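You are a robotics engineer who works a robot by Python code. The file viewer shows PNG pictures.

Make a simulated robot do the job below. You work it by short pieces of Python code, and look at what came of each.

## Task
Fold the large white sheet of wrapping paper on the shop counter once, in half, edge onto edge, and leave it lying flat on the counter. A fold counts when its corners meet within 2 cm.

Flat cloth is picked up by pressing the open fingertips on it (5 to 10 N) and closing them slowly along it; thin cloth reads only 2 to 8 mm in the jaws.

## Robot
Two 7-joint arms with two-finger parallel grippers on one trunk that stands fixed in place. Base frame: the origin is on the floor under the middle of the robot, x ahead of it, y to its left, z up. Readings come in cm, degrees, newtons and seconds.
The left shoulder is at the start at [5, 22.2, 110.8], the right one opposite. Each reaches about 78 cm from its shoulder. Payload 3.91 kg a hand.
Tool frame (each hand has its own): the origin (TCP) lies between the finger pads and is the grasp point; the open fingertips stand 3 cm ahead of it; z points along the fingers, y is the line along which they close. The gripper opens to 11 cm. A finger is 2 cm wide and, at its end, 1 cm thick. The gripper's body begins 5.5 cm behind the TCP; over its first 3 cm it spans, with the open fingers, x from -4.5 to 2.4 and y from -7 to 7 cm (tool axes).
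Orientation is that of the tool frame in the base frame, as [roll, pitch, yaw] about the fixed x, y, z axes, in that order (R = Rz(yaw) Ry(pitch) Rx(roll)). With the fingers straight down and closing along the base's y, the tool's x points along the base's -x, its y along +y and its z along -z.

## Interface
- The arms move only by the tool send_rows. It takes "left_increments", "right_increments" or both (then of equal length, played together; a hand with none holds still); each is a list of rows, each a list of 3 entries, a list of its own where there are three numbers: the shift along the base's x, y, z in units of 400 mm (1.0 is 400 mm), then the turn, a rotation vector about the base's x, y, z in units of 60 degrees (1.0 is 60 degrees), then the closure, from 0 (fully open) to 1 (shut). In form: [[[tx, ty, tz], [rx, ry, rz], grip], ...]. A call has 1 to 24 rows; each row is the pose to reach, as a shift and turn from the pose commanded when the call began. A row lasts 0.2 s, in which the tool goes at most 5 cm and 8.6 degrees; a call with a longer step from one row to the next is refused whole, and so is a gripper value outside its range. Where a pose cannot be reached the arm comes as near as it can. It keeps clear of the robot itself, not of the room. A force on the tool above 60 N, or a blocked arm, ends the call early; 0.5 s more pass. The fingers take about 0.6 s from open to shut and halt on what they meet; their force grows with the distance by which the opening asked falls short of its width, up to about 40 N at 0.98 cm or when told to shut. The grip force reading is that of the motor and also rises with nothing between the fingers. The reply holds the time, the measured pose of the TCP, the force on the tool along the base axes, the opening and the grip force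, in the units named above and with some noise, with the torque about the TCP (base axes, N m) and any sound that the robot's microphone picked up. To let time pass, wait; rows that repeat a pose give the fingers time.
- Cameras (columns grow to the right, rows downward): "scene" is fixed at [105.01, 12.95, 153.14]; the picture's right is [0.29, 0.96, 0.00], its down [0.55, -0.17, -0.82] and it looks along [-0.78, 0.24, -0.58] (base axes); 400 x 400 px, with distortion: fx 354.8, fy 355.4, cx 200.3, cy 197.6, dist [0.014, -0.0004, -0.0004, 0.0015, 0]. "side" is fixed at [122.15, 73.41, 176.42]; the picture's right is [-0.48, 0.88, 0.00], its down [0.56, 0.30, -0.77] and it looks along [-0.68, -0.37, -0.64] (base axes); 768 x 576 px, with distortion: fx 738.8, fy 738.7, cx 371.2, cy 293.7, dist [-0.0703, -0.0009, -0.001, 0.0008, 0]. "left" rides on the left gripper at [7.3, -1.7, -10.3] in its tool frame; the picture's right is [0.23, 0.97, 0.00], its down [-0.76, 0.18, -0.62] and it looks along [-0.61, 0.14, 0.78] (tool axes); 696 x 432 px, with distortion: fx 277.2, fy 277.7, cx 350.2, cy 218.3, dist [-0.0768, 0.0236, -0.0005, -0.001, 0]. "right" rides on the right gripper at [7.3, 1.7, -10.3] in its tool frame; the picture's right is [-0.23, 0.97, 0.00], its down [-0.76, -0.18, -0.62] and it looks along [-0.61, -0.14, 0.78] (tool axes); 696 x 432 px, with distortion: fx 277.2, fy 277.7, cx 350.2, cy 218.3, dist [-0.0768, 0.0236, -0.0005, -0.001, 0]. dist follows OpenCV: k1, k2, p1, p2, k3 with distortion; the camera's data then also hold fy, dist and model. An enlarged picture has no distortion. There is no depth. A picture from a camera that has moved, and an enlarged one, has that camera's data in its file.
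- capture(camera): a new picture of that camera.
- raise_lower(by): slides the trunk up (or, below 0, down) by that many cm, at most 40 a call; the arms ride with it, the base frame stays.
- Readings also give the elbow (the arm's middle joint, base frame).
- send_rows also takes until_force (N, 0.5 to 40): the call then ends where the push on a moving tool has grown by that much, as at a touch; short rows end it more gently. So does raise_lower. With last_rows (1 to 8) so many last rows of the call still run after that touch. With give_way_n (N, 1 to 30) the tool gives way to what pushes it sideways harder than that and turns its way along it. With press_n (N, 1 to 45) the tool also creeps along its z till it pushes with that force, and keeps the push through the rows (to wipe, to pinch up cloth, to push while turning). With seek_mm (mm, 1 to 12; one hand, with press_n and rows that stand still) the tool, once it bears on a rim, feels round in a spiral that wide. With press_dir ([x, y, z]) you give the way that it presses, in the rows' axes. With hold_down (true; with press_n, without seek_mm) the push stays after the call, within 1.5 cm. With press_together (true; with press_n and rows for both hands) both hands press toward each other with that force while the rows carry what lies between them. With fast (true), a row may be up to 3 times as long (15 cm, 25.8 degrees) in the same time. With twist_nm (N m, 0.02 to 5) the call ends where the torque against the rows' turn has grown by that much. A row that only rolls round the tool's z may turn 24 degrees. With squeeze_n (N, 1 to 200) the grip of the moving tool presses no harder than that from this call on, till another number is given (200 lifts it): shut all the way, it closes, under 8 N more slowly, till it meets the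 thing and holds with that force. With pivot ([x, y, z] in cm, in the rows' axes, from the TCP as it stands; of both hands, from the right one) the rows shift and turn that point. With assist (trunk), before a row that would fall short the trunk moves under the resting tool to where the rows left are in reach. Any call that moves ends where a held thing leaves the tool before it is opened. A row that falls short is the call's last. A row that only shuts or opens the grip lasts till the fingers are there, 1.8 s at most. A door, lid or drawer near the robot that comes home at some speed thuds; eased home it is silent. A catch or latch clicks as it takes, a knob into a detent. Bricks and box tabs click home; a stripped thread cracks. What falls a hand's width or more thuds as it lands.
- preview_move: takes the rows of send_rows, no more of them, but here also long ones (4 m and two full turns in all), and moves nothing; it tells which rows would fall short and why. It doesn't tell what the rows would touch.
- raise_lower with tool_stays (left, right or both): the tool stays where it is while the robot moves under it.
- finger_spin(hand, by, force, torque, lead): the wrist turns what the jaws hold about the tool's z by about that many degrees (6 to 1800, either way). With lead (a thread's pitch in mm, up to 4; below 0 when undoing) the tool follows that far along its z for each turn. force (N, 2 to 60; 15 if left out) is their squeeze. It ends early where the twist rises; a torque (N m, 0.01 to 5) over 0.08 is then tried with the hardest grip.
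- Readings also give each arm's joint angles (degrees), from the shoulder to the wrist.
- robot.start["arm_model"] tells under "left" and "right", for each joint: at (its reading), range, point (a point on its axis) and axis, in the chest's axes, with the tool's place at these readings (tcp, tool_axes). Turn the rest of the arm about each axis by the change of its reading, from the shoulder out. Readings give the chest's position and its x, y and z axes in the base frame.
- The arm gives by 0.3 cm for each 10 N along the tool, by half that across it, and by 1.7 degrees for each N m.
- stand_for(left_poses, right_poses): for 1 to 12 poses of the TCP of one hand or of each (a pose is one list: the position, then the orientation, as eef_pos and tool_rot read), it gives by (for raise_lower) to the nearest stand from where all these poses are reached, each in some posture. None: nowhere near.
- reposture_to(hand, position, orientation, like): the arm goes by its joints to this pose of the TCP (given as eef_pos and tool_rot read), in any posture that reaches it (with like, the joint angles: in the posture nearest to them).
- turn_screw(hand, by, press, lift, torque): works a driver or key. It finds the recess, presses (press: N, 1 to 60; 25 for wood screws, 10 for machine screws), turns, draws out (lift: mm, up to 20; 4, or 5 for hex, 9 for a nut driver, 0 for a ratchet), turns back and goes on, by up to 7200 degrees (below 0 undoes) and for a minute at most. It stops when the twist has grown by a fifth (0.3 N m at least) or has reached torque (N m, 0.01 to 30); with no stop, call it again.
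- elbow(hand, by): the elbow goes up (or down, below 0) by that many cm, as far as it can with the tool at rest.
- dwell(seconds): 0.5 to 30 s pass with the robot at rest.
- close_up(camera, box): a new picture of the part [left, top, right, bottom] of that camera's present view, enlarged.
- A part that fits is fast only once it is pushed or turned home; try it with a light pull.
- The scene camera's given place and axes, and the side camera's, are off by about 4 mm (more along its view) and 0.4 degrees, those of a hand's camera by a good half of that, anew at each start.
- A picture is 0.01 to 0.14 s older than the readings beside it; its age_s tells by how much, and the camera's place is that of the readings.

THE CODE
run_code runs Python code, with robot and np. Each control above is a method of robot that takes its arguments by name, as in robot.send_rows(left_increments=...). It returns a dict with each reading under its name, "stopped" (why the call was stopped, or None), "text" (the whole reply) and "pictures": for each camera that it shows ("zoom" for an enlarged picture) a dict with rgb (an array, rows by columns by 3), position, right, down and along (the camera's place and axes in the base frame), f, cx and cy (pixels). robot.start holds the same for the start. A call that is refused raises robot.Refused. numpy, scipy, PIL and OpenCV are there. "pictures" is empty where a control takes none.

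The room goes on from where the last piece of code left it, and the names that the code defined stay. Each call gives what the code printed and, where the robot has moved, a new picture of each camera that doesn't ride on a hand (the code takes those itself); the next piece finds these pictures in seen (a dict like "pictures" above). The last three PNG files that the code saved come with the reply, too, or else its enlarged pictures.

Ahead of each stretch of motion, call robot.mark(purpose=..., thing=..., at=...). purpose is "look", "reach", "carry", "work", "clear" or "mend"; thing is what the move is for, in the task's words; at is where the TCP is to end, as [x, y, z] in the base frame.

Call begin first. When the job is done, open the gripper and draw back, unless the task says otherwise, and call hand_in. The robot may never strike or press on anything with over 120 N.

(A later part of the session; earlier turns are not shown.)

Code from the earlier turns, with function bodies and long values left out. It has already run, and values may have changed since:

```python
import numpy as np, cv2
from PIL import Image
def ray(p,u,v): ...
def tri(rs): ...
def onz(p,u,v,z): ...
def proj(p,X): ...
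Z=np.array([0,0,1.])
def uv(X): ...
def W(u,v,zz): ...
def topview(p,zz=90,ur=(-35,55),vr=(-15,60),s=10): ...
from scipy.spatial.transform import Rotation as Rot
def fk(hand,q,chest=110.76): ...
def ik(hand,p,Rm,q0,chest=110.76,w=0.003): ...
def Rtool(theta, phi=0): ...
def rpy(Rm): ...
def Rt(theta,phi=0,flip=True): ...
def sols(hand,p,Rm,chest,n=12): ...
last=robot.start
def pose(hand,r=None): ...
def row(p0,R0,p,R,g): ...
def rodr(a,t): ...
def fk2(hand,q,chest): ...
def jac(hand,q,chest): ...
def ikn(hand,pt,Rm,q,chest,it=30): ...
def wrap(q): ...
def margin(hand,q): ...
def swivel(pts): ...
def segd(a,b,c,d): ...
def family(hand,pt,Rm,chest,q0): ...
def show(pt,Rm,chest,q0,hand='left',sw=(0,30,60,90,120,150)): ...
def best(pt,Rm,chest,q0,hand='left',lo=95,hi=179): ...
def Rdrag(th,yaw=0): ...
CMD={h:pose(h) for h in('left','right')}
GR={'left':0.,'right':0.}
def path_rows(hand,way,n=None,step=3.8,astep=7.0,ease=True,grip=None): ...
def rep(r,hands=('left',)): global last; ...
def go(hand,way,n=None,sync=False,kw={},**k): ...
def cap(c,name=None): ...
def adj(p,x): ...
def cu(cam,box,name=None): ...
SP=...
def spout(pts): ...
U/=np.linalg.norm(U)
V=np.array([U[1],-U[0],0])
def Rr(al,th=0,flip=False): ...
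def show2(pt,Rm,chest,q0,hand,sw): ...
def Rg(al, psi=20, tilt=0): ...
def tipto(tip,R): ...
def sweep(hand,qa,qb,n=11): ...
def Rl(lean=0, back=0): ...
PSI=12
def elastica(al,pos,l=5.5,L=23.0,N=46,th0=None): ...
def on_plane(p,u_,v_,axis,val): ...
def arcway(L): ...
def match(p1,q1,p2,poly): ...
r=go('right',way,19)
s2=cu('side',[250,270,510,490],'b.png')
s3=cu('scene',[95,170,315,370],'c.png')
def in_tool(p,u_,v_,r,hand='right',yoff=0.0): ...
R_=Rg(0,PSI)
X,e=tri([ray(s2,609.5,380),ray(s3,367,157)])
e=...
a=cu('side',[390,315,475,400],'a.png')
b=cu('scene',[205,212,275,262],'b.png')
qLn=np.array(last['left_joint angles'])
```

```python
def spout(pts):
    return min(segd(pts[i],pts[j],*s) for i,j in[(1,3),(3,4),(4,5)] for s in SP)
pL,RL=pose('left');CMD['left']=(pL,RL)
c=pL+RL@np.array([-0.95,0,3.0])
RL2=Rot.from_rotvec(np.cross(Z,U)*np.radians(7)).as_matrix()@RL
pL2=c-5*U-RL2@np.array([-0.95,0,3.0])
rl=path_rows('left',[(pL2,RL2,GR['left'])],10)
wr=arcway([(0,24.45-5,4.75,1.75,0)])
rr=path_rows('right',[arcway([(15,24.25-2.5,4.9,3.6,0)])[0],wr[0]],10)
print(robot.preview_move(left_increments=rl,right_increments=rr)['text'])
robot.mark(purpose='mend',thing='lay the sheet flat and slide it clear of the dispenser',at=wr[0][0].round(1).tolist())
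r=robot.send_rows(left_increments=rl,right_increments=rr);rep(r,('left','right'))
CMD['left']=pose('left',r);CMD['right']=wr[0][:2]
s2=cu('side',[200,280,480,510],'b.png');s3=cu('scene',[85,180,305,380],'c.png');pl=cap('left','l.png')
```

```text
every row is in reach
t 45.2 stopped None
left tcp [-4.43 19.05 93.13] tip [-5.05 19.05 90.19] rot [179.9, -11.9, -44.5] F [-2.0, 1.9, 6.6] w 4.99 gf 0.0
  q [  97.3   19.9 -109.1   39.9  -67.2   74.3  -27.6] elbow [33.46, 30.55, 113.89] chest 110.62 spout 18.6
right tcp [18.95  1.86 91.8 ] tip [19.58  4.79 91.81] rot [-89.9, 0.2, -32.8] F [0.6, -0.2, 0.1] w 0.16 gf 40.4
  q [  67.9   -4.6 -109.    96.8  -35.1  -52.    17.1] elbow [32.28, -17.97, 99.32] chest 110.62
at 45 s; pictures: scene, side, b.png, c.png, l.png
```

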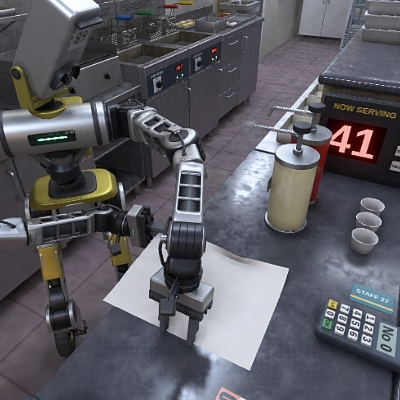

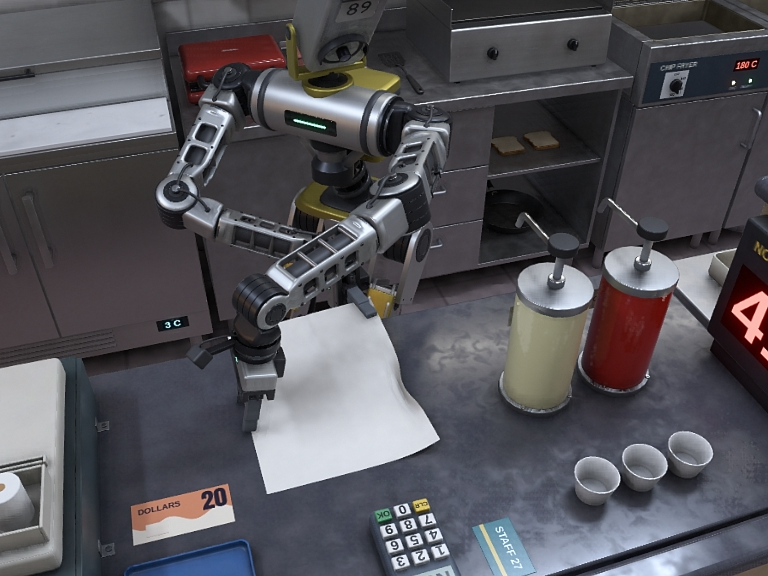

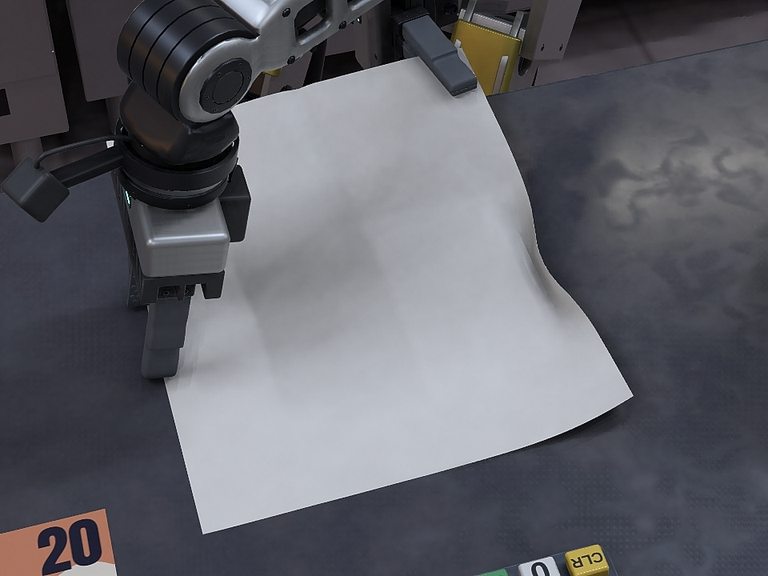

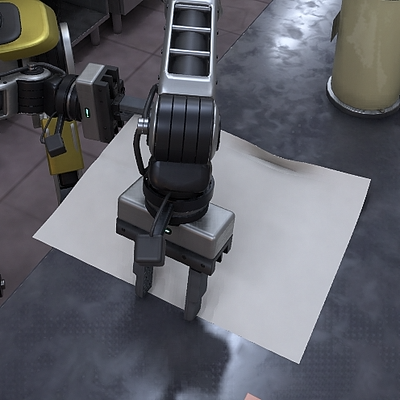

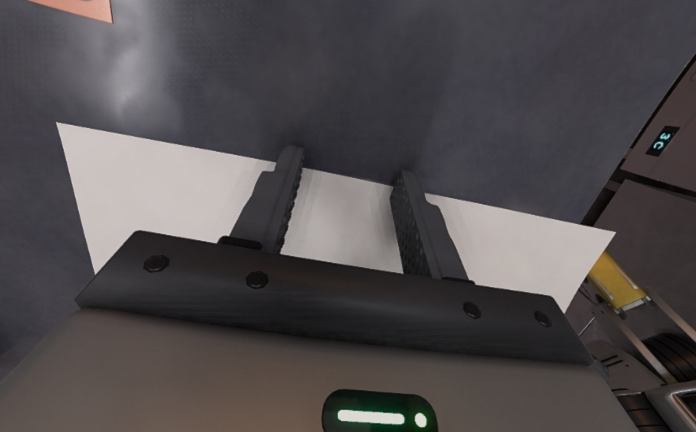

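```python
print('C',uv(tri([ray(s2,633,396),ray(s3,371,179)])[0]).round(2),'D',uv(tri([ray(s2,203,534),ray(s3,299,363),ray(pl,56,122)])[0]).round(2),'A',uv(tri([ray(pl,616,233),ray(s3,32,237)])[0]).round(2))
def edge_pts(p,thr,rows_,x0,x1):
    g_=cv2.GaussianBlur(cv2.cvtColor(p['rgb'],cv2.COLOR_RGB2GRAY),(3,3),0).astype(float);o=[]
    for y in rows_:
        d=g_[y,x0:x1-2]-g_[y,x0+2:x1];o.append((x0+1+int(np.argmax(d)),y))
    return o
se=edge_pts(s2,0,range(95,397,6),470,660)
for q in[(222,130),(240,139),(255,146),(268,153),(282,159),(300,163),(320,167),(345,173)]:print('edge',match(s3,q,s2,se))
for q in[(256,156),(280,166),(298,172)]:print('valley',match(s3,q,s2,[(517,235),(535,275),(555,308),(565,325)]))
qLn=np.array(last['left_joint angles'])
for u,lean,back in[(19.5,-8,0),(19.5,-5,15),(19.5,-5,25)]:
    R=Rl(lean,back);print(u,lean,back);show(tipto(W(u,21,90.3),R),R,110.6,qLn,sw=(90,105,120))
```

```text
C [21.13 33.4  92.07] D [-4.58 34.07 90.17] A [-5.09  0.21 90.29]
edge (array([20.9, 12.3, 91.6]), np.float64(0.01), array([516., 164.]))
edge (array([20.8, 15.1, 91.2]), np.float64(0.0), array([528., 197.]))
edge (array([20.3, 17.6, 91.4]), np.float64(0.01), array([533., 222.]))
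edge (array([19.9, 19.7, 91.4]), np.float64(0.01), array([537., 246.]))
edge (array([19.9, 21.8, 91.2]), np.float64(0.0), array([548., 270.]))
edge (array([20.7, 24.1, 90.9]), np.float64(0.01), array([572., 297.]))
edge (array([21.1, 26.7, 91.1]), np.float64(0.0), array([592., 324.]))
edge (array([21.2, 30. , 91.5]), np.float64(0.0), array([613., 360.]))
valley (array([19.1, 18.3, 90.9]), np.float64(0.0), array([519., 239.]))
valley (array([19.3, 21.8, 90.5]), np.float64(0.0), array([538., 280.]))
valley (array([19.6, 24.2, 90.3]), np.float64(0.0), array([556., 310.]))
19.5 -8 0
   sw  90 [ 93  56 -91  78 -92  99 -23] m  16 elb [ 23.  46. 111.] spout 5
   sw 104 [ 108   54 -115   78  -81   89  -24] m  25 elb [ 23.  45. 116.] spout 5
   sw 121 [ 121   48 -138   78  -68   79  -27] m   8 elb [ 24.  43. 120.] spout 7
19.5 -5 15
   sw  90 [  93   62  -92   95 -104   92  -12] m  23 elb [ 21.  48. 111.] spout 5
   sw 106 [ 115   59 -122   95  -94   81  -10] m  25 elb [ 21.  47. 117.] spout 5
   sw 121 [ 129   51 -144   95  -84   69  -10] m   2 elb [ 21.  45. 122.] spout 8
19.5 -5 25
   sw  91 [  91   64  -92  103 -115   92   -4] m  23 elb [ 20.  48. 111.] spout 7
   sw 105 [ 114   60 -122  103 -107   81    0] m  25 elb [ 20.  47. 116.] spout 6
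   sw 120 [ 129   52 -144  103  -98   69    3] m   2 elb [ 21.  45. 121.] spout 9
at 45 s; pictures: none, as the robot has not moved
```

```python
def clr(pt,R,chest,sws=(95,108,120)):
    F=family('left',pt,R,chest,qLn);o=[]
    for s in sws:
        if not F:return 'none'
        a_,q,pp=min(F,key=lambda t:abs(t[0]-s));o.append('%.1f(m%d)'%(spout(pp),margin('left',q).min()))
    return ' '.join(o)
for chest in(110.6,117,121,123.5):
    print(chest)
    for u,v,lean,back in[(20,21,0,0),(20,21,-8,0),(20,21,-15,0),(8,7,0,0),(8,15,0,0),(8,23,0,0),(8,31,10,0)]:
        R=Rl(lean,back);print('  ',(u,v,lean,back),clr(tipto(W(u,v,90.3),R),R,chest))
```

```text
110.6
   (20, 21, 0, 0) 3.0(m26) 3.8(m21) 5.5(m4)
   (20, 21, -8, 0) 4.4(m18) 4.6(m25) 7.1(m8)
   (20, 21, -15, 0) 5.7(m13) 6.2(m21) 8.2(m12)
   (8, 7, 0, 0) 7.7(m26) 9.0(m34) 12.1(m18)
   (8, 15, 0, 0) 8.1(m27) 8.8(m33) 11.3(m19)
   (8, 23, 0, 0) 10.6(m25) 10.9(m30) 12.4(m20)
   (8, 31, 10, 0) none
117
   (20, 21, 0, 0) 3.0(m33) 3.9(m31) 6.2(m8)
   (20, 21, -8, 0) 4.3(m24) 5.7(m29) 7.7(m12)
   (20, 21, -15, 0) 5.6(m19) 6.8(m26) 8.8(m16)
   (8, 7, 0, 0) 8.2(m33) 10.4(m31) 14.1(m15)
   (8, 15, 0, 0) 8.3(m32) 10.1(m33) 12.9(m17)
   (8, 23, 0, 0) 10.8(m30) 11.8(m37) 13.6(m20)
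   (8, 31, 10, 0) none
121
   (20, 21, 0, 0) 3.5(m36) 4.8(m30) 6.8(m13)
   (20, 21, -8, 0) 5.1(m29) 6.1(m35) 8.2(m17)
   (20, 21, -15, 0) 6.5(m23) 7.8(m31) 10.1(m16)
   (8, 7, 0, 0) 8.7(m35) 10.7(m34) 14.4(m18)
   (8, 15, 0, 0) 9.4(m37) 11.3(m32) 13.2(m21)
   (8, 23, 0, 0) 11.8(m34) 12.9(m36) 14.0(m25)
   (8, 31, 10, 0) none
123.5
   (20, 21, 0, 0) 4.0(m39) 5.0(m36) 7.8(m13)
   (20, 21, -8, 0) 5.4(m30) 6.9(m34) 9.1(m17)
   (20, 21, -15, 0) 6.9(m24) 8.0(m31) 11.0(m15)
   (8, 7, 0, 0) 9.5(m38) 11.7(m33) 15.5(m17)
   (8, 15, 0, 0) 9.8(m37) 11.4(m37) 14.2(m20)
   (8, 23, 0, 0) 12.7(m37) 13.8(m36) 14.9(m25)
   (8, 31, 10, 0) none
at 45 s; pictures: none, as the robot has not moved
```

```python
U0=-4.9
L=[(27,23.5,4.7,5.3,0),(56,21.0,4.65,8.2,0),(86,17.8,4.65,10.0,0),(115,14.9,4.7,10.2,0),(140,12.8,4.7,9.2,0),(162,11.0,4.72,7.8,0)]
th=None
for al,u,v,h,_ in L:
    e=np.array([np.cos(np.radians(al)),np.sin(np.radians(al))]);th,x,y,k,F=elastica(al,np.array([u,h])-1.0*e,l=8,L=23.1,th0=th)
    print(al,F.round(1),'R%.1f@%.0f'%(1/np.abs(k).max(),0.7+0.5*np.abs(k).argmax()))
way=arcway([(al,u+U0,v,h,t) for al,u,v,h,t in L])
rows=path_rows('right',way,24,ease=True)
Rs=[Rot.identity()]+[Rot.from_rotvec(np.array(x[1])*60,degrees=True) for x in rows]
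mx=max(np.linalg.norm((Rs[i+1]*Rs[i].inv()).as_rotvec(degrees=True)) for i in range(24));print(mx)
if mx>8.5: rows=path_rows('right',way,24,ease=False)
print(robot.preview_move(right_increments=rows)['text'])
robot.mark(purpose='work',thing='fold the sheet of wrapping paper',at=tipto(W(U0+1.2,4.8,91.2),Rg(180,PSI,8)).round(1).tolist())
r=go('right',way,24,ease=mx<=8.5);rep(r,('left',))
pl=cap('left','l.png');s2=cu('side',[200,280,450,500],'b.png');s3=cu('scene',[85,190,295,380],'c.png')
```

```text
27 [-14.8   5.1] R14.5@15
56 [-21.4  -3.4] R7.8@16
86 [-17.7  -7.4] R5.8@16
115 [-13.6 -10.8] R4.7@16
140 [-10.7 -16.6] R3.8@17
162 [ -7.2 -22.7] R3.1@17
9.085605133361952
every row is in reach
t 50.4 stopped None
right tcp [ 6.62  1.84 97.61] tip [ 6.03  4.77 97.79] rot [86.3, 17.6, 122.5] F [0.9, 0.4, 0.6] w 0.16 gf 39.8
  q [ 22.2  -5.9 -57.7 103.6 -37.6 -39.8 118.5] elbow [17.21, -17.43, 84.04] chest 110.59 
t 50.4 stopped None
left tcp [-4.57 19.03 93.35] tip [-5.18 19.03 90.41] rot [179.9, -11.9, -44.5] F [-1.2, 0.9, 6.8] w 4.99 gf 0.1
  q [  97.3   19.8 -109.    39.8  -67.2   74.2  -27.6] elbow [33.29, 30.26, 113.78] chest 110.59 spout 18.7
at 51 s; pictures: scene, side, l.png, b.png, c.png
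```

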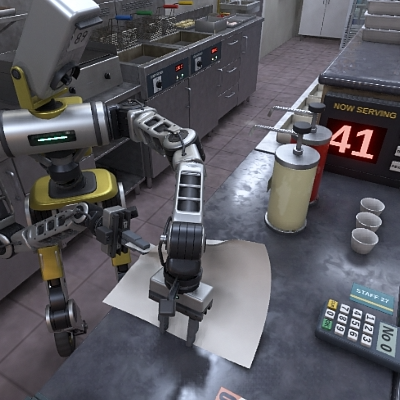

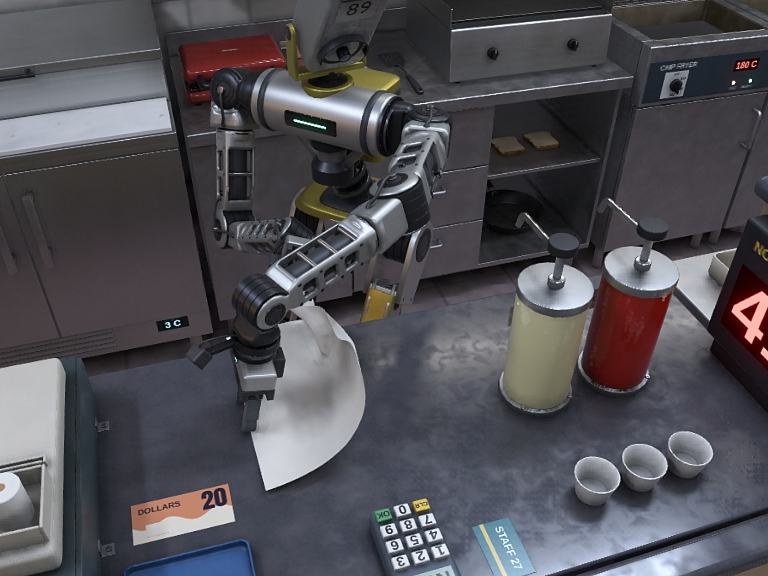

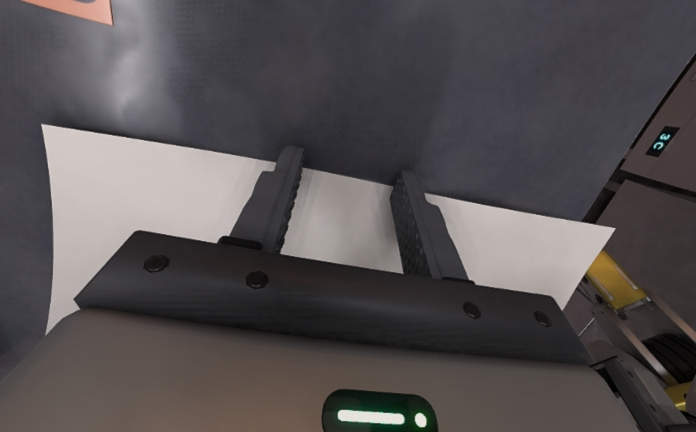

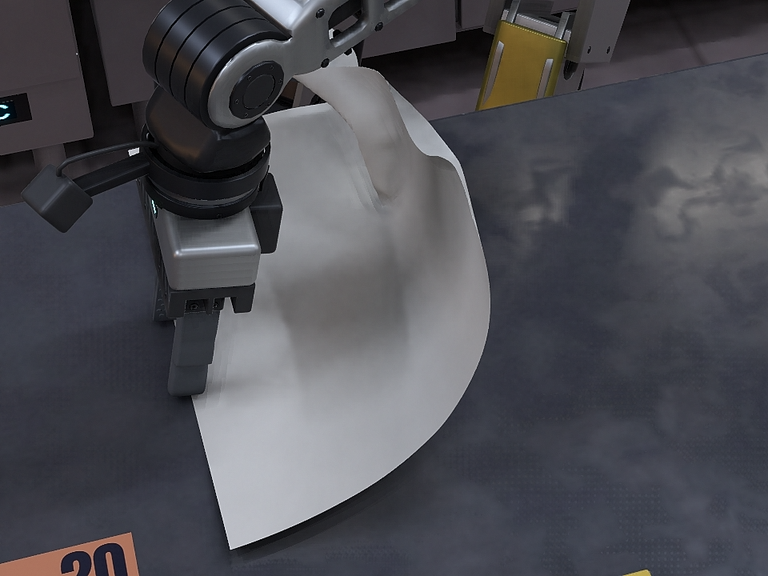

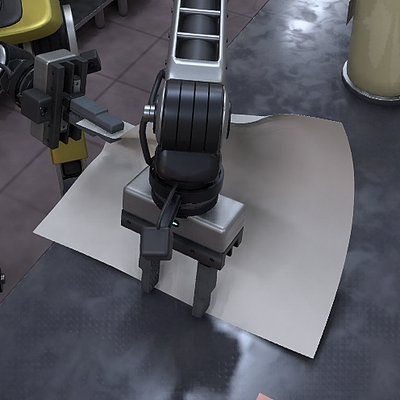

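```python
se=[(385,78),(400,115),(415,147),(440,157),(460,175),(475,225),(490,290),(485,340),(460,400),(400,465)]
print('C',match(s3,(340,121),s2,se),'edge',match(s3,(235,116),s2,se),match(s3,(270,116),s2,se))
pL,RL=pose('left');CMD['left']=(pL,RL)
wl=[(pL+2.5*Z-1.0*U,RL,GR['left']),(tipto(W(-5.2,18.5,99),Rl(10)),Rl(10),0.3),(tipto(W(-1.5,18,107),Rl(8)),Rl(8),0.0)]
rl=path_rows('left',wl,9)
wr=arcway([(174,U0+9.0,4.75,6.2,0)])
rr=path_rows('right',wr,4)
hold=[[0,0,0],[0,0,0],GR['left']]
rl=[hold]*3+rl;rr=rr+[rr[-1]]*(len(rl)-len(rr))
print(robot.preview_move(left_increments=rl,right_increments=rr)['text'])
robot.mark(purpose='reach',thing='far end of the flap of the sheet',at=wl[-1][0].round(1).tolist())
r=robot.send_rows(left_increments=rl,right_increments=rr);rep(r,('left','right'))
CMD['left']=wl[-1][:2];GR['left']=0.0;CMD['right']=wr[0][:2]
pl=cap('left','l.png');s2=cu('side',[180,280,430,500],'b.png');s3=cu('scene',[75,190,295,390],'c.png')
```

```text
C (array([ 10.2,  29.5, 107.1]), np.float64(0.01), array([472., 214.])) edge (array([  9.5,  18.2, 103.5]), np.float64(0.0), array([406., 128.])) (array([ 10.5,  21.9, 104.3]), np.float64(0.0), array([440., 157.]))
every row is in reach
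t 53.5 stopped None
left tcp [ -0.99  17.79 109.51] tip [ -1.43  17.78 106.54] rot [179.9, -8.5, -45.4] F [0.1, 0.0, -0.4] w 11.0 gf 0.2
  q [ 113.    19.7 -106.3   36.8  -66.2   95.   -28.6] elbow [31.55, 30.26, 121.81] chest 110.76 spout 19.9
right tcp [ 4.66  1.78 96.08] tip [ 4.03  4.71 96.14] rot [88.9, 6.0, 123.0] F [-1.6, 0.3, 0.5] w 0.16 gf 40.3
  q [ 19.4  -6.  -53.3 103.4 -32.7 -37.6 123.3] elbow [16.26, -17.5, 83.45] chest 110.76
at 54 s; pictures: scene, side, l.png, b.png, c.png
```

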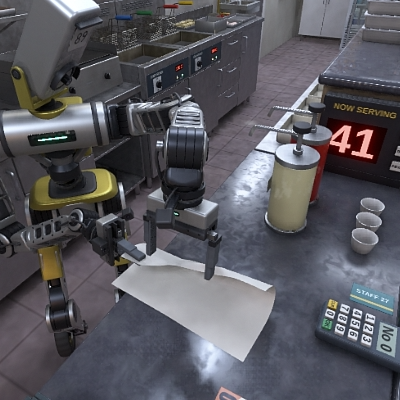

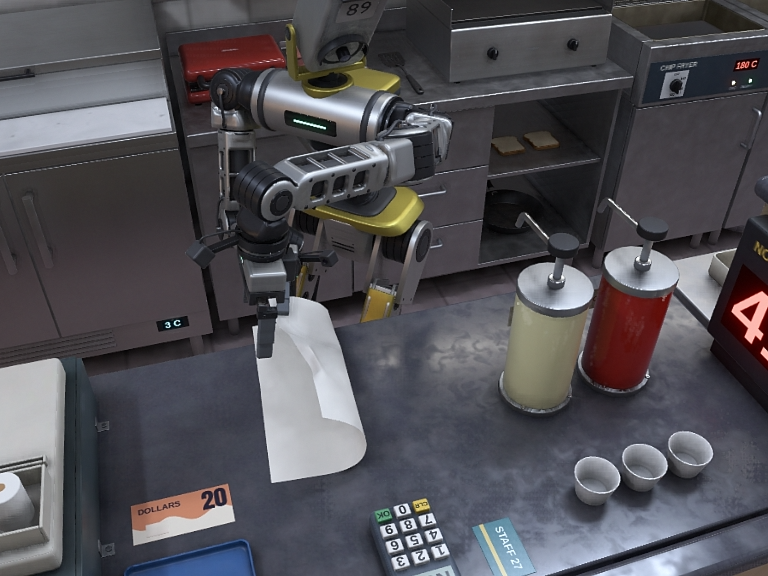

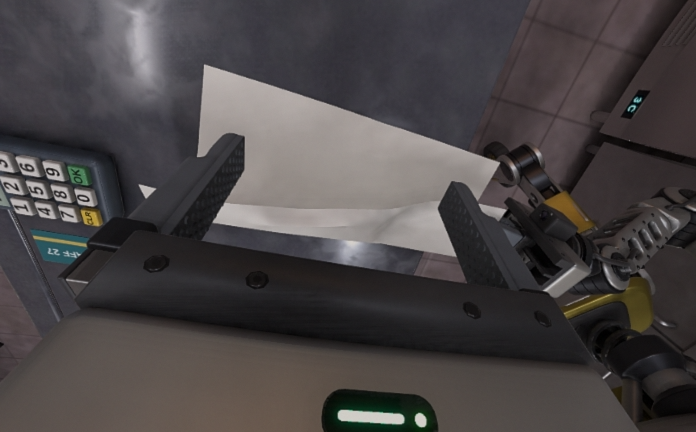

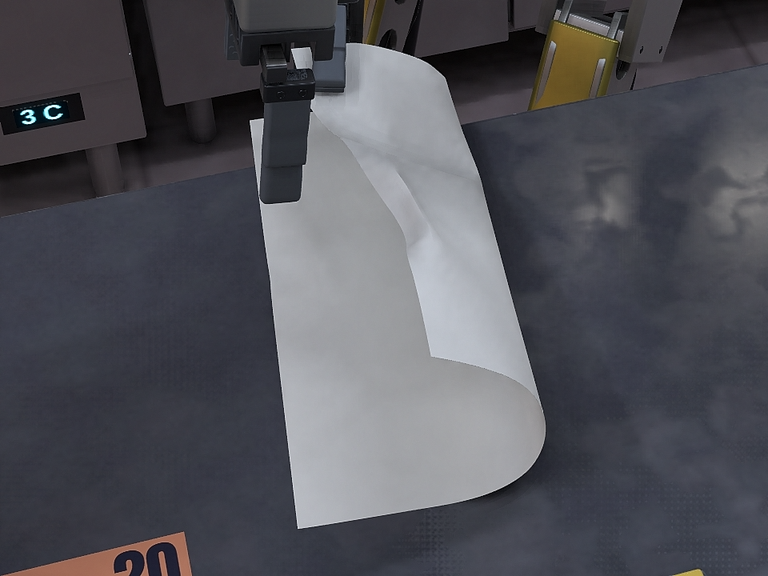

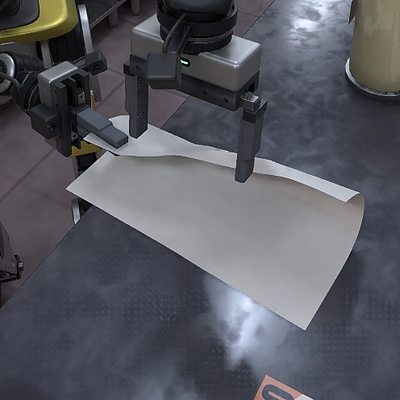

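```python
def T(nm,*rs):
    X,e=tri([ray(*x) for x in rs]);print(nm,uv(X).round(2),np.round(e,2));return uv(X)
A_=T('A',(s2,249.5,120),(s3,65,189),(pl,499,162))
D_=T('D',(s2,297,528.5),(s3,305.5,330),(pl,204,64))
C_=T('C',(s2,431,356),(s3,346,202),(pl,138,184))
t,R=pose('right');print('B pred',uv(t+R@np.array([-2.2,0,-1.55])).round(2))
print('AD dir',np.degrees(np.arctan2(D_[0]-A_[0],D_[1]-A_[1])),np.linalg.norm(D_-A_))
a=cu('scene',[100,235,180,305],'a.png');pr=cap('right','r.png');b=cu('left',[430,130,560,250],'b.png')
```

```text
A [-0.57 -1.41 89.9 ] [0.07 0.04 0.1 ]
D [-3.71 32.34 90.08] [0.05 0.09 0.13]
C [  4.2   32.59 101.61] [0.06 0.04 0.09]
B pred [ 2.84 -0.19 96.28]
AD dir -5.318438343679795 33.89152732294201
at 54 s; pictures: a.png, r.png, b.png
```

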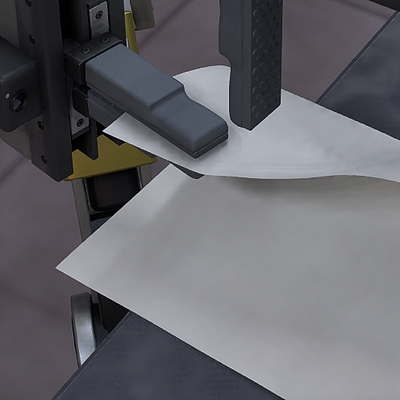

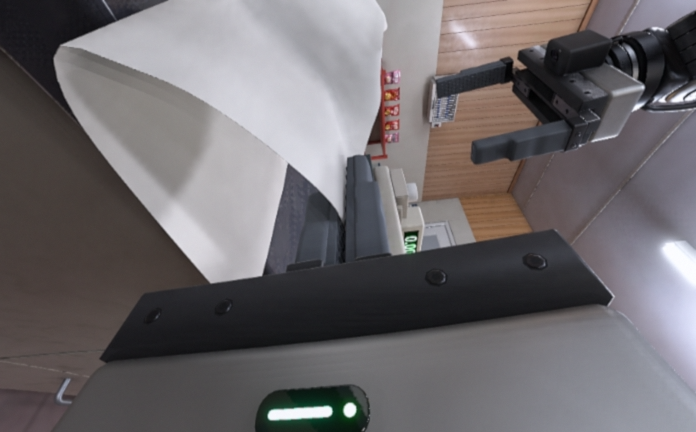

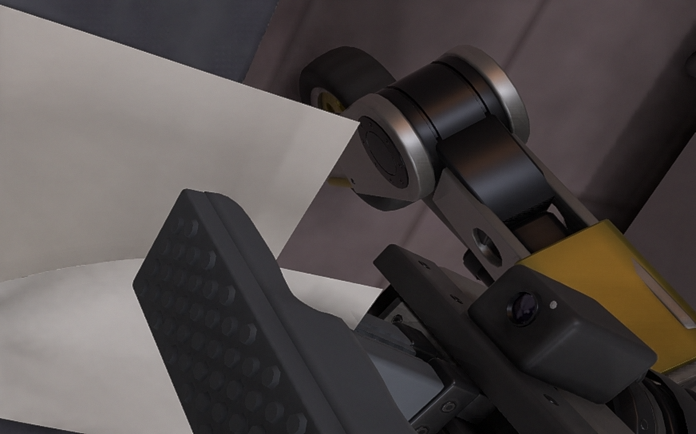

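```python
def setframe(A_,D_):
    global FA,FU,FV
    FA=W(A_[0],A_[1],0);d=W(D_[0],D_[1],0)-FA;FV=d/np.linalg.norm(d);FU=np.array([-FV[1],FV[0],0])
def rel(X):X=np.array(X)-FA;return np.array([X@FU,X@FV,X[2]-90])
def WR(u,v,h):return FA+u*FU+v*FV+(90+h)*Z
setframe(A_,D_)
def on_rel(p,u_,v_,axis,val):
    o,d=ray(p,u_,v_);o2=rel(o);d2=np.array([d@FU,d@FV,d[2]]);return o2+d2*(val-o2[axis])/d2[axis]
print('B',rel(W(2.84,-0.19,96.28)).round(2),'C',rel(W(*C_)).round(2))
bot=[(210,283),(150,210),(100,150),(70,105),(56,70),(56,52),(63,45)];top=[(100,55),(150,74),(200,100),(250,132),(287,162),(343,221)]
print([on_rel(pr,*q,1,0.0).round(1) for q in bot])
sn=[(447,77),(430,62),(400,50),(365,43),(346,42)]
for q in [(63,45)]+top:
    print(q,[on_rel(pr,*q,1,vv).round(1) for vv in(0,0.5,1.0)])
X,e=tri([ray(pr,60,47),ray(s2,447,77)]);print('kink',rel(X).round(2),e)
far_s=[(431,356),(470,363),(505,376),(530,396),(546,428),(540,460),(515,486),(480,499),(430,507),(297,528)]
print([on_rel(s2,*q,1,33.6).round(1) for q in far_s])
c=cu('right',[20,10,160,130],'c.png');a=cu('side',[265,280,365,355],'a.png')
```

```text
B [3.5  0.9  6.28] C [ 7.9  33.41 11.61]
[array([ 4.5,  0. , -0.5]), array([ 9. ,  0. , -0.3]), array([11.2,  0. , -0.3]), array([12.5,  0. , -0.1]), array([13.2, -0. ,  0.2]), array([13.5,  0. ,  0.5]), array([13.6,  0. ,  0.8])]
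(63, 45) [array([13.6,  0. ,  0.8]), array([13.6,  0.5,  0.3]), array([13.5,  1. , -0.1])]
(100, 55) [array([13.3,  0. ,  1.4]), array([13.3,  0.5,  1. ]), array([13.2,  1. ,  0.6])]
(150, 74) [array([12.8,  0. ,  2.2]), array([12.7,  0.5,  1.9]), array([12.6,  1. ,  1.6])]
(200, 100) [array([12.1,  0. ,  3.1]), array([11.9,  0.5,  2.8]), array([11.8,  1. ,  2.5])]
(250, 132) [array([11.1, -0. ,  4. ]), array([10.9,  0.5,  3.8]), array([10.6,  1. ,  3.5])]
(287, 162) [array([10. ,  0. ,  4.7]), array([9.7, 0.5, 4.5]), array([9.4, 1. , 4.3])]
(343, 221) [array([7.5, 0. , 5.9]), array([6.9, 0.5, 5.8]), array([6.4, 1. , 5.8])]
kink [13.64 -0.39  1.05] [np.float64(0.023775427756217795), np.float64(0.023775427756213937)]
[array([ 7.9, 33.6, 11.9]), array([ 9.9, 33.6, 10.9]), array([11.7, 33.6,  9.4]), array([13. , 33.6,  7.5]), array([13.8, 33.6,  4.7]), array([13.5, 33.6,  2.1]), array([12.1, 33.6,  0.2]), array([10.1, 33.6, -0.5]), array([ 7.3, 33.6, -0.4]), array([ 0. , 33.6, -0.3])]
at 54 s; pictures: c.png, a.png
```

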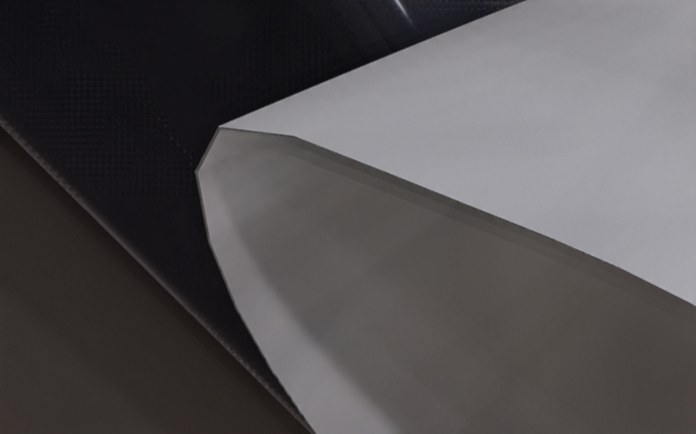

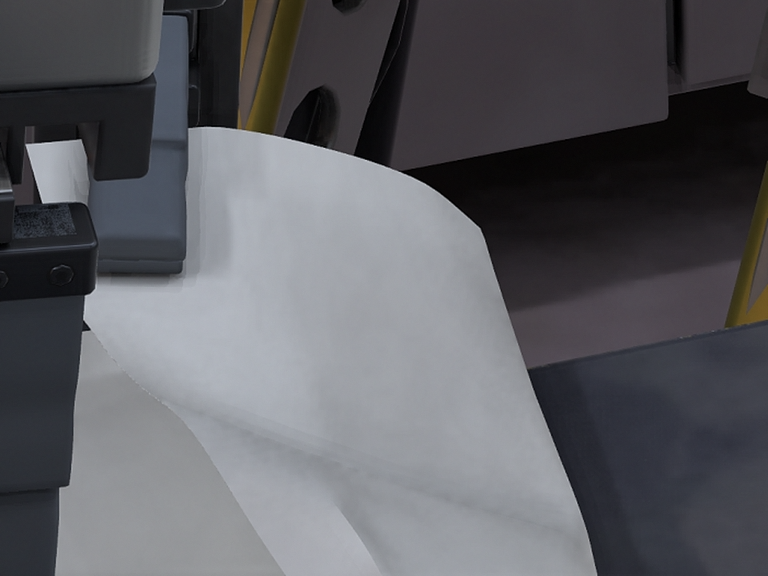

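```python
BT=np.array([-2.2,0,-1.55])
Bm=in_tool(a,26,144,r);print('B in tool (side)',Bm.round(2))
def yawR(deg):return Rot.from_rotvec(np.cross(V,U)*np.radians(deg)).as_matrix()   # + turns V toward +U
def frame_yaw():return np.degrees(np.arctan2(FV@U,FV@V))
def right_for(Brel,al=180,tilt=0,dyaw=0):
    R=yawR(frame_yaw()+dyaw)@Rg(al,PSI,tilt);return WR(*Brel)-R@BT,R
pt,Rt_=right_for((0.0,0.0,4.0),184,0,0.5)
pm,Rm_=right_for((1.4,0.45,5.5),180,0,2.5)
way=[(pm,Rm_,1.0),(pt,Rt_,1.0)]
print(robot.preview_move(right_increments=path_rows('right',way,7))['text'])
robot.mark(purpose='work',thing='bring the corner of the sheet onto its mate',at=pt.round(1).tolist())
r=go('right',way,7)
pl=cap('left','l.png');s2=cu('side',[180,280,430,500],'b.png');s3=cu('scene',[75,190,295,390],'c.png');pr=cap('right')
```

```text
B in tool (side) [-2.33  0.   -1.6 ]
every row is in reach
t 55.4 stopped None
right tcp [ 1.19  0.84 94.04] tip [ 0.33  3.71 93.99] rot [90.9, -3.8, 118.3] F [1.0, 0.2, 0.3] w 0.16 gf 39.9
  q [ 16.4  -4.9 -49.2 103.4 -34.3 -37.4 132.5] elbow [14.37, -18.15, 82.7] chest 110.84
at 56 s; pictures: scene, side, l.png, b.png, c.png
```

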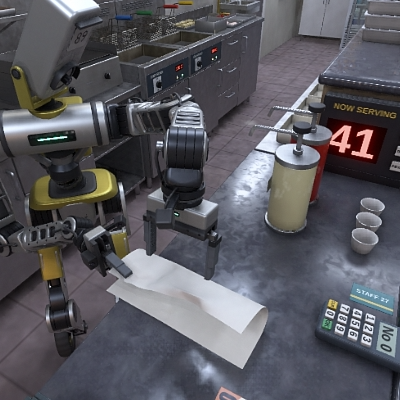

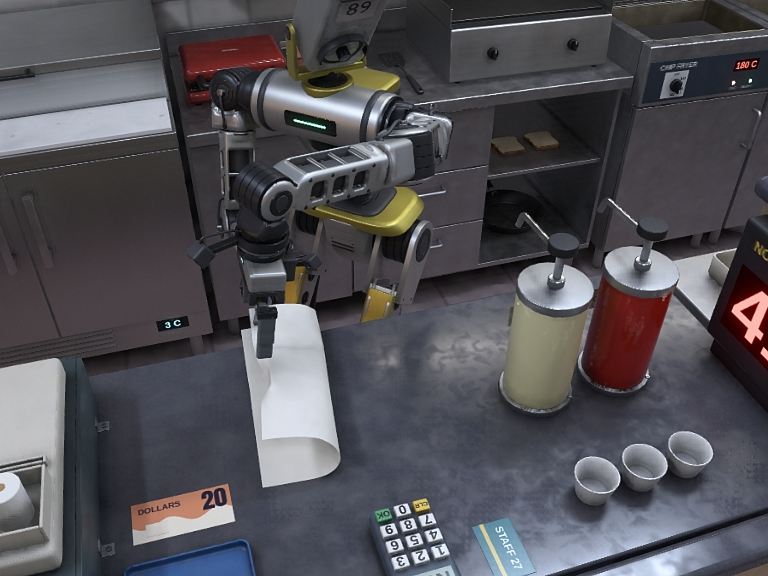

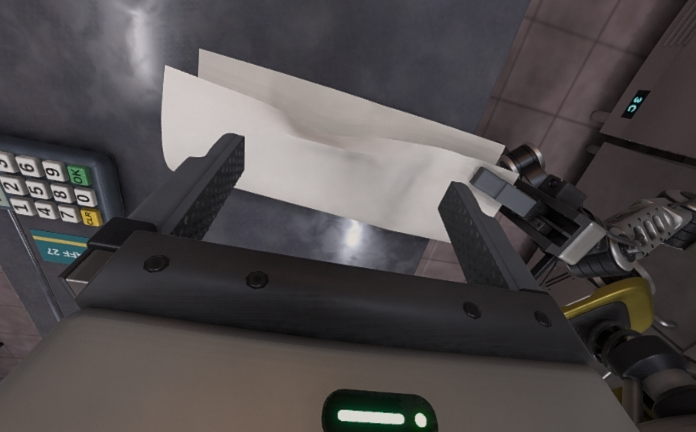

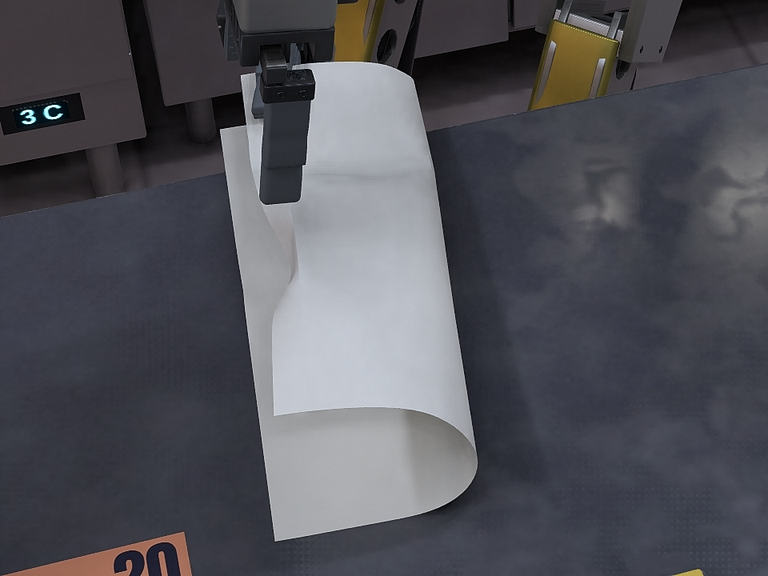

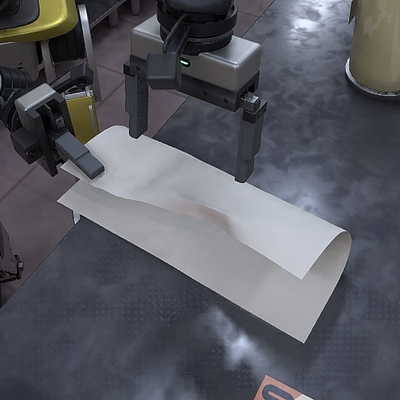

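```python
A_=T('A',(s2,220,129),(s3,56.5,201),(pl,505,145))
D_=T('D',(s2,274.5,541.5),(s3,304,343),(pl,198.5,48.5))
C_=T('C',(s2,274,415.5),(s3,301.5,279.5),(pl,164,65))
B_=T('B',(s2,241,74),(s3,60,166),(pl,519,175))
t,R=pose('right');print('B in tool',(R.T@(W(*B_)-t)).round(2))
setframe(A_,D_);print('yaw',frame_yaw(),'B',rel(W(*B_)).round(2),'C',rel(W(*C_)).round(2))
far_s=[(274,415),(320,410),(370,407),(410,410),(450,425),(472,448),(478,465),(468,492),(445,509),(410,518),(274,541)]
print([on_rel(s2,*q,1,33.8).round(1) for q in far_s])
Image.fromarray(pr['rgb']).save('r.png')
```

```text
A [-2.63 -1.01 90.01] [0.09 0.06 0.12]
D [-5.01 32.78 90.08] [0.06 0.08 0.08]
C [-4.   31.48 98.61] [0.07 0.05 0.08]
B [-0.65 -1.35 94.14] [0.05 0.06 0.06]
B in tool [-2.38  0.23 -1.57]
yaw -4.0254544182628065 B [ 1.96 -0.48  4.14] C [ 0.92 32.51  8.61]
[array([ 1. , 33.8, 10.1]), array([ 3.3, 33.8,  9.9]), array([ 5.8, 33.8,  9.4]), array([ 7.9, 33.8,  8.7]), array([ 9.9, 33.8,  6.9]), array([11. , 33.8,  4.7]), array([11.3, 33.8,  3.2]), array([10.7, 33.8,  1. ]), array([ 9.3, 33.8, -0.1]), array([ 7.4, 33.8, -0.3]), array([ 0. , 33.8, -0.1])]
at 56 s; pictures: r.png
```

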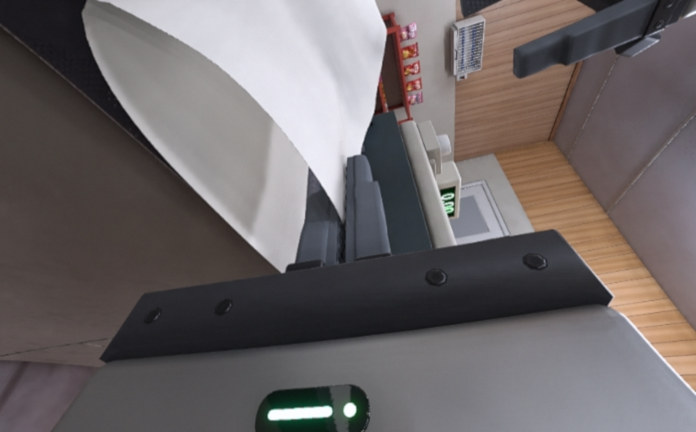

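```python
BT=np.array([-2.36,0.15,-1.58])
pt,Rt_=right_for((1.3,1.6,2.3),180,6,0)
print(uv(pt+3*Rt_[:,2]).round(2))
way=[(pt,Rt_,1.0)]
print(robot.preview_move(right_increments=path_rows('right',way,6))['text'])
robot.mark(purpose='work',thing='bring the corner of the sheet onto its mate',at=pt.round(1).tolist())
r=go('right',way,6)
pl=cap('left','l.png');s2=cu('side',[180,280,430,500],'b.png');s3=cu('scene',[75,190,295,390],'c.png');pr=cap('right')
```

```text
[-0.43  5.69 91.67]
every row is in reach
t 57.2 stopped None
right tcp [ 0.36  2.93 92.05] tip [-0.46  5.79 91.73] rot [96.1, -0.1, 119.0] F [0.4, -0.1, 0.4] w 0.16 gf 39.9
  q [ 21.3  -4.9 -49.9  97.8 -28.2 -39.9 128.4] elbow [16.96, -18.34, 83.77] chest 110.84
at 57 s; pictures: scene, side, l.png, b.png, c.png
```

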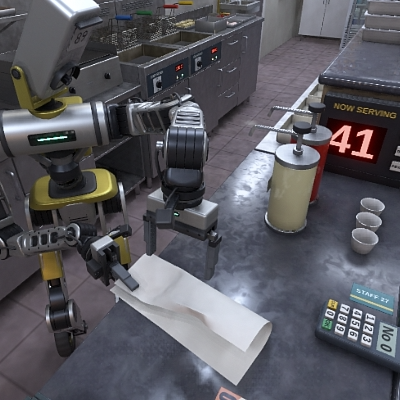

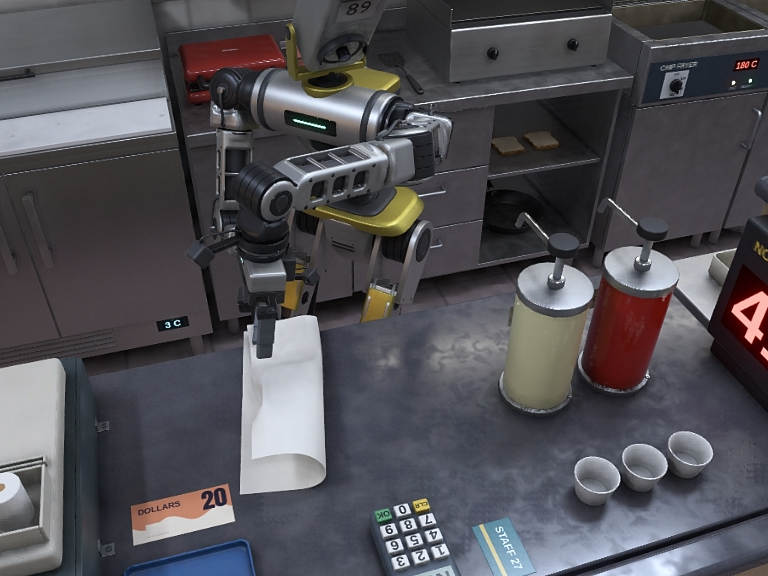

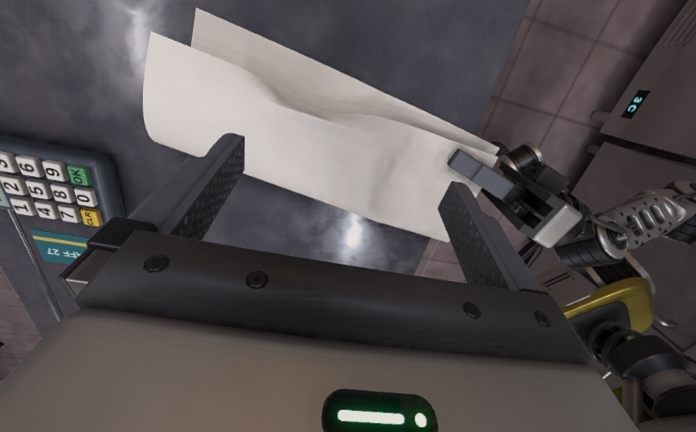

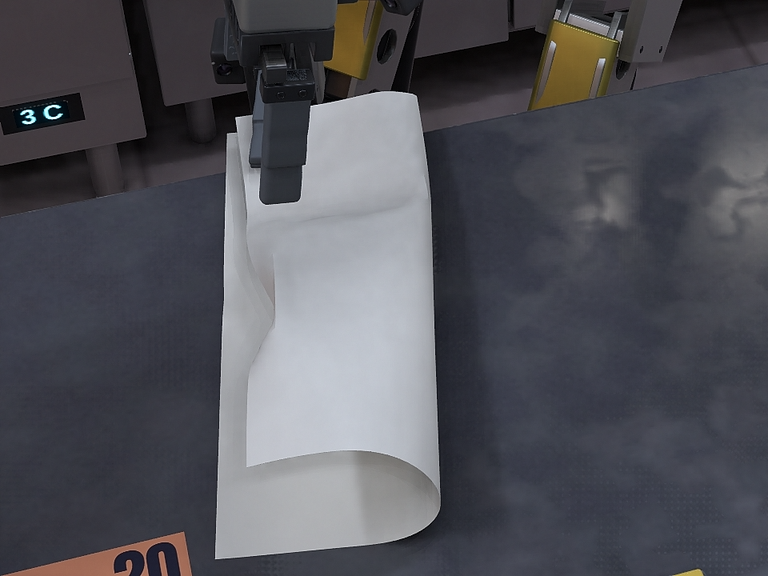

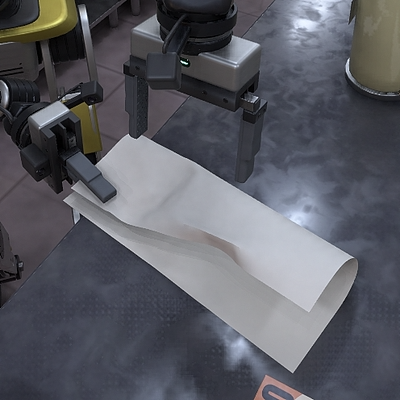

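```python
A_=T('A',(s2,227,133.5),(s3,62,201),(pl,500,148))
D_=T('D',(s2,215.5,558.5),(s3,293.5,373),(pl,195.5,7.5))
C_=T('C',(s2,246.5,466.5),(s3,310.5,311.5),(pl,150,31))
B_=T('B',(s2,235.5,117),(s3,71,188),(pl,498,156))
t,R=pose('right');print('B in tool',(R.T@(W(*B_)-t)).round(2))
setframe(A_,D_);print('yaw',frame_yaw(),'B',rel(W(*B_)).round(2),'C',rel(W(*C_)).round(2))
print('banknote',uv(onz(s2,185,532,90)).round(1),uv(onz(s3,265,375,90)).round(1))
Image.fromarray(pr['rgb']).save('r.png');a=cu('scene',[100,255,180,325],'a.png');b=cu('left',[400,100,540,210],'b.png')
```

```text
A [-2.19 -0.61 89.85] [0.04 0.04 0.08]
D [-8.24 32.98 90.1 ] [0.07 0.05 0.11]
C [-5.82 33.15 97.16] [0.04 0.1  0.13]
B [-1.63  0.81 92.37] [0.1  0.05 0.14]
B in tool [-2.5   0.17 -1.51]
yaw -10.209844416861852 B [0.8  1.29 2.37] C [ 2.41 33.86  7.16]
banknote [-9.5 30.8 90. ] [-9.6 30.6 90. ]
at 57 s; pictures: r.png, a.png, b.png
```

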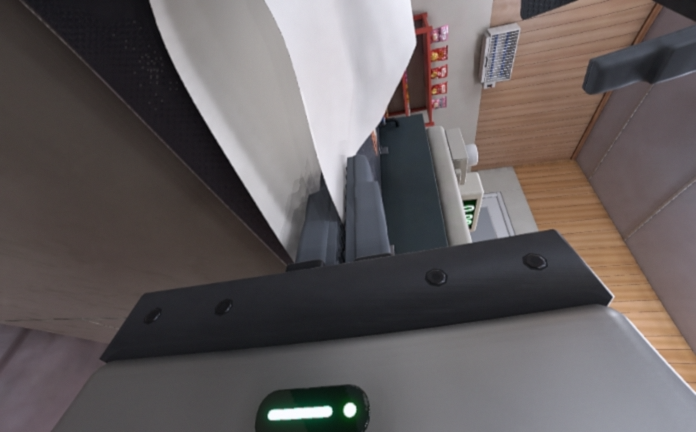

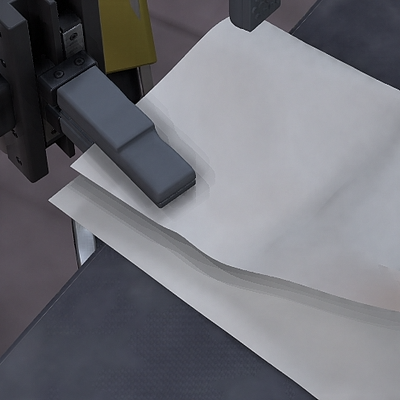

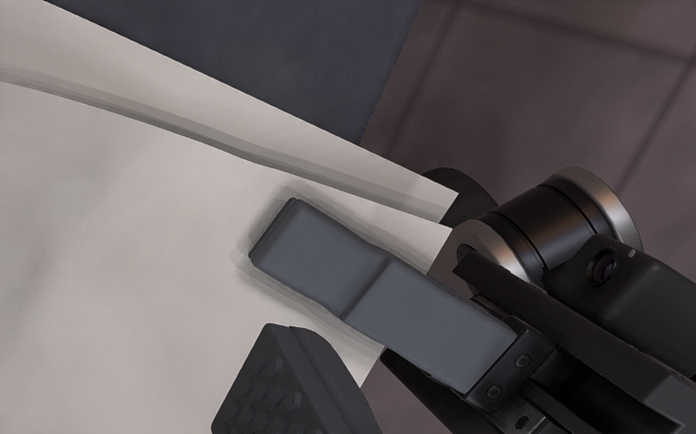

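```python
se=[(236,117),(243,185),(246,235),(255,270),(266,298),(275,320),(270,337),(255,362),(247,382),(246,466)]
for q in[(100,209),(122,222),(145,230),(170,236),(200,243),(222,252),(240,266),(255,280),(285,297)]:
    m_=match(s3,q,s2,se);print(rel(W(*m_[0])).round(1),m_[1])
c=cu('left',[130,0,430,190],'c.png');b=cu('scene',[125,275,255,380],'b.png')
```

```text
[1.2 5.8 1.6] 0.01
[1.5 9.3 1.7] 0.01
[ 1.8 12.9  2.9] 0.01
[ 2.3 16.3  4. ] 0.01
[ 3.1 19.9  5. ] 0.0
[ 3.6 22.4  5.1] 0.0
[ 2.9 25.3  6. ] 0.01
[ 2.3 27.6  6.5] 0.0
[ 2.3 31.1  7. ] 0.01
at 57 s; pictures: c.png, b.png
```

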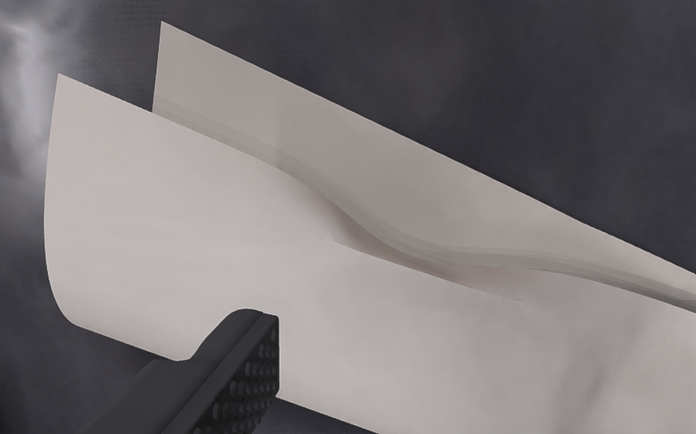

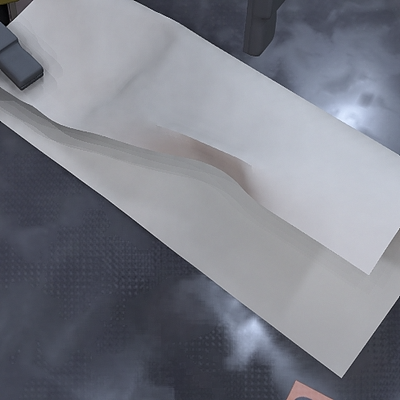

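```python
def left_for(u,v,h,lean=0,back=0,edge=False):
    R=yawR(frame_yaw())@Rl(lean,back);pt=WR(u,v,h)
    return (pt-R@np.array([-0.95 if edge else 0,0,3.0])),R
g3=1-3/11
w1=left_for(-1.0,18,9,10);w2=left_for(-0.2,18,3.2,10,edge=True);w3=left_for(0.65,18,0.75,10,edge=True)
way=[(*w1,0.6),(*w2,g3),(*w3,g3)]
print(robot.preview_move(left_increments=path_rows('left',way,9))['text'])
robot.mark(purpose='reach',thing='lower layer of the sheet',at=w3[0].round(1).tolist())
r=go('left',way,9)
pl=cap('left','l.png');s2=cu('side',[195,330,375,500],'b.png');s3=cu('scene',[75,190,295,390],'c.png')
```

```text
every row is in reach
t 59.8 stopped None
left tcp [-5.19 16.79 93.22] tip [-5.71 16.68 90.27] rot [179.8, -10.2, -55.7] F [0.2, -0.7, 0.3] w 2.92 gf 0.2
  q [  96.6   18.4 -105.9   40.4  -69.3   77.8  -35.9] elbow [33.7, 29.93, 113.79] chest 110.84 spout 19.4
at 60 s; pictures: scene, side, l.png, b.png, c.png
```

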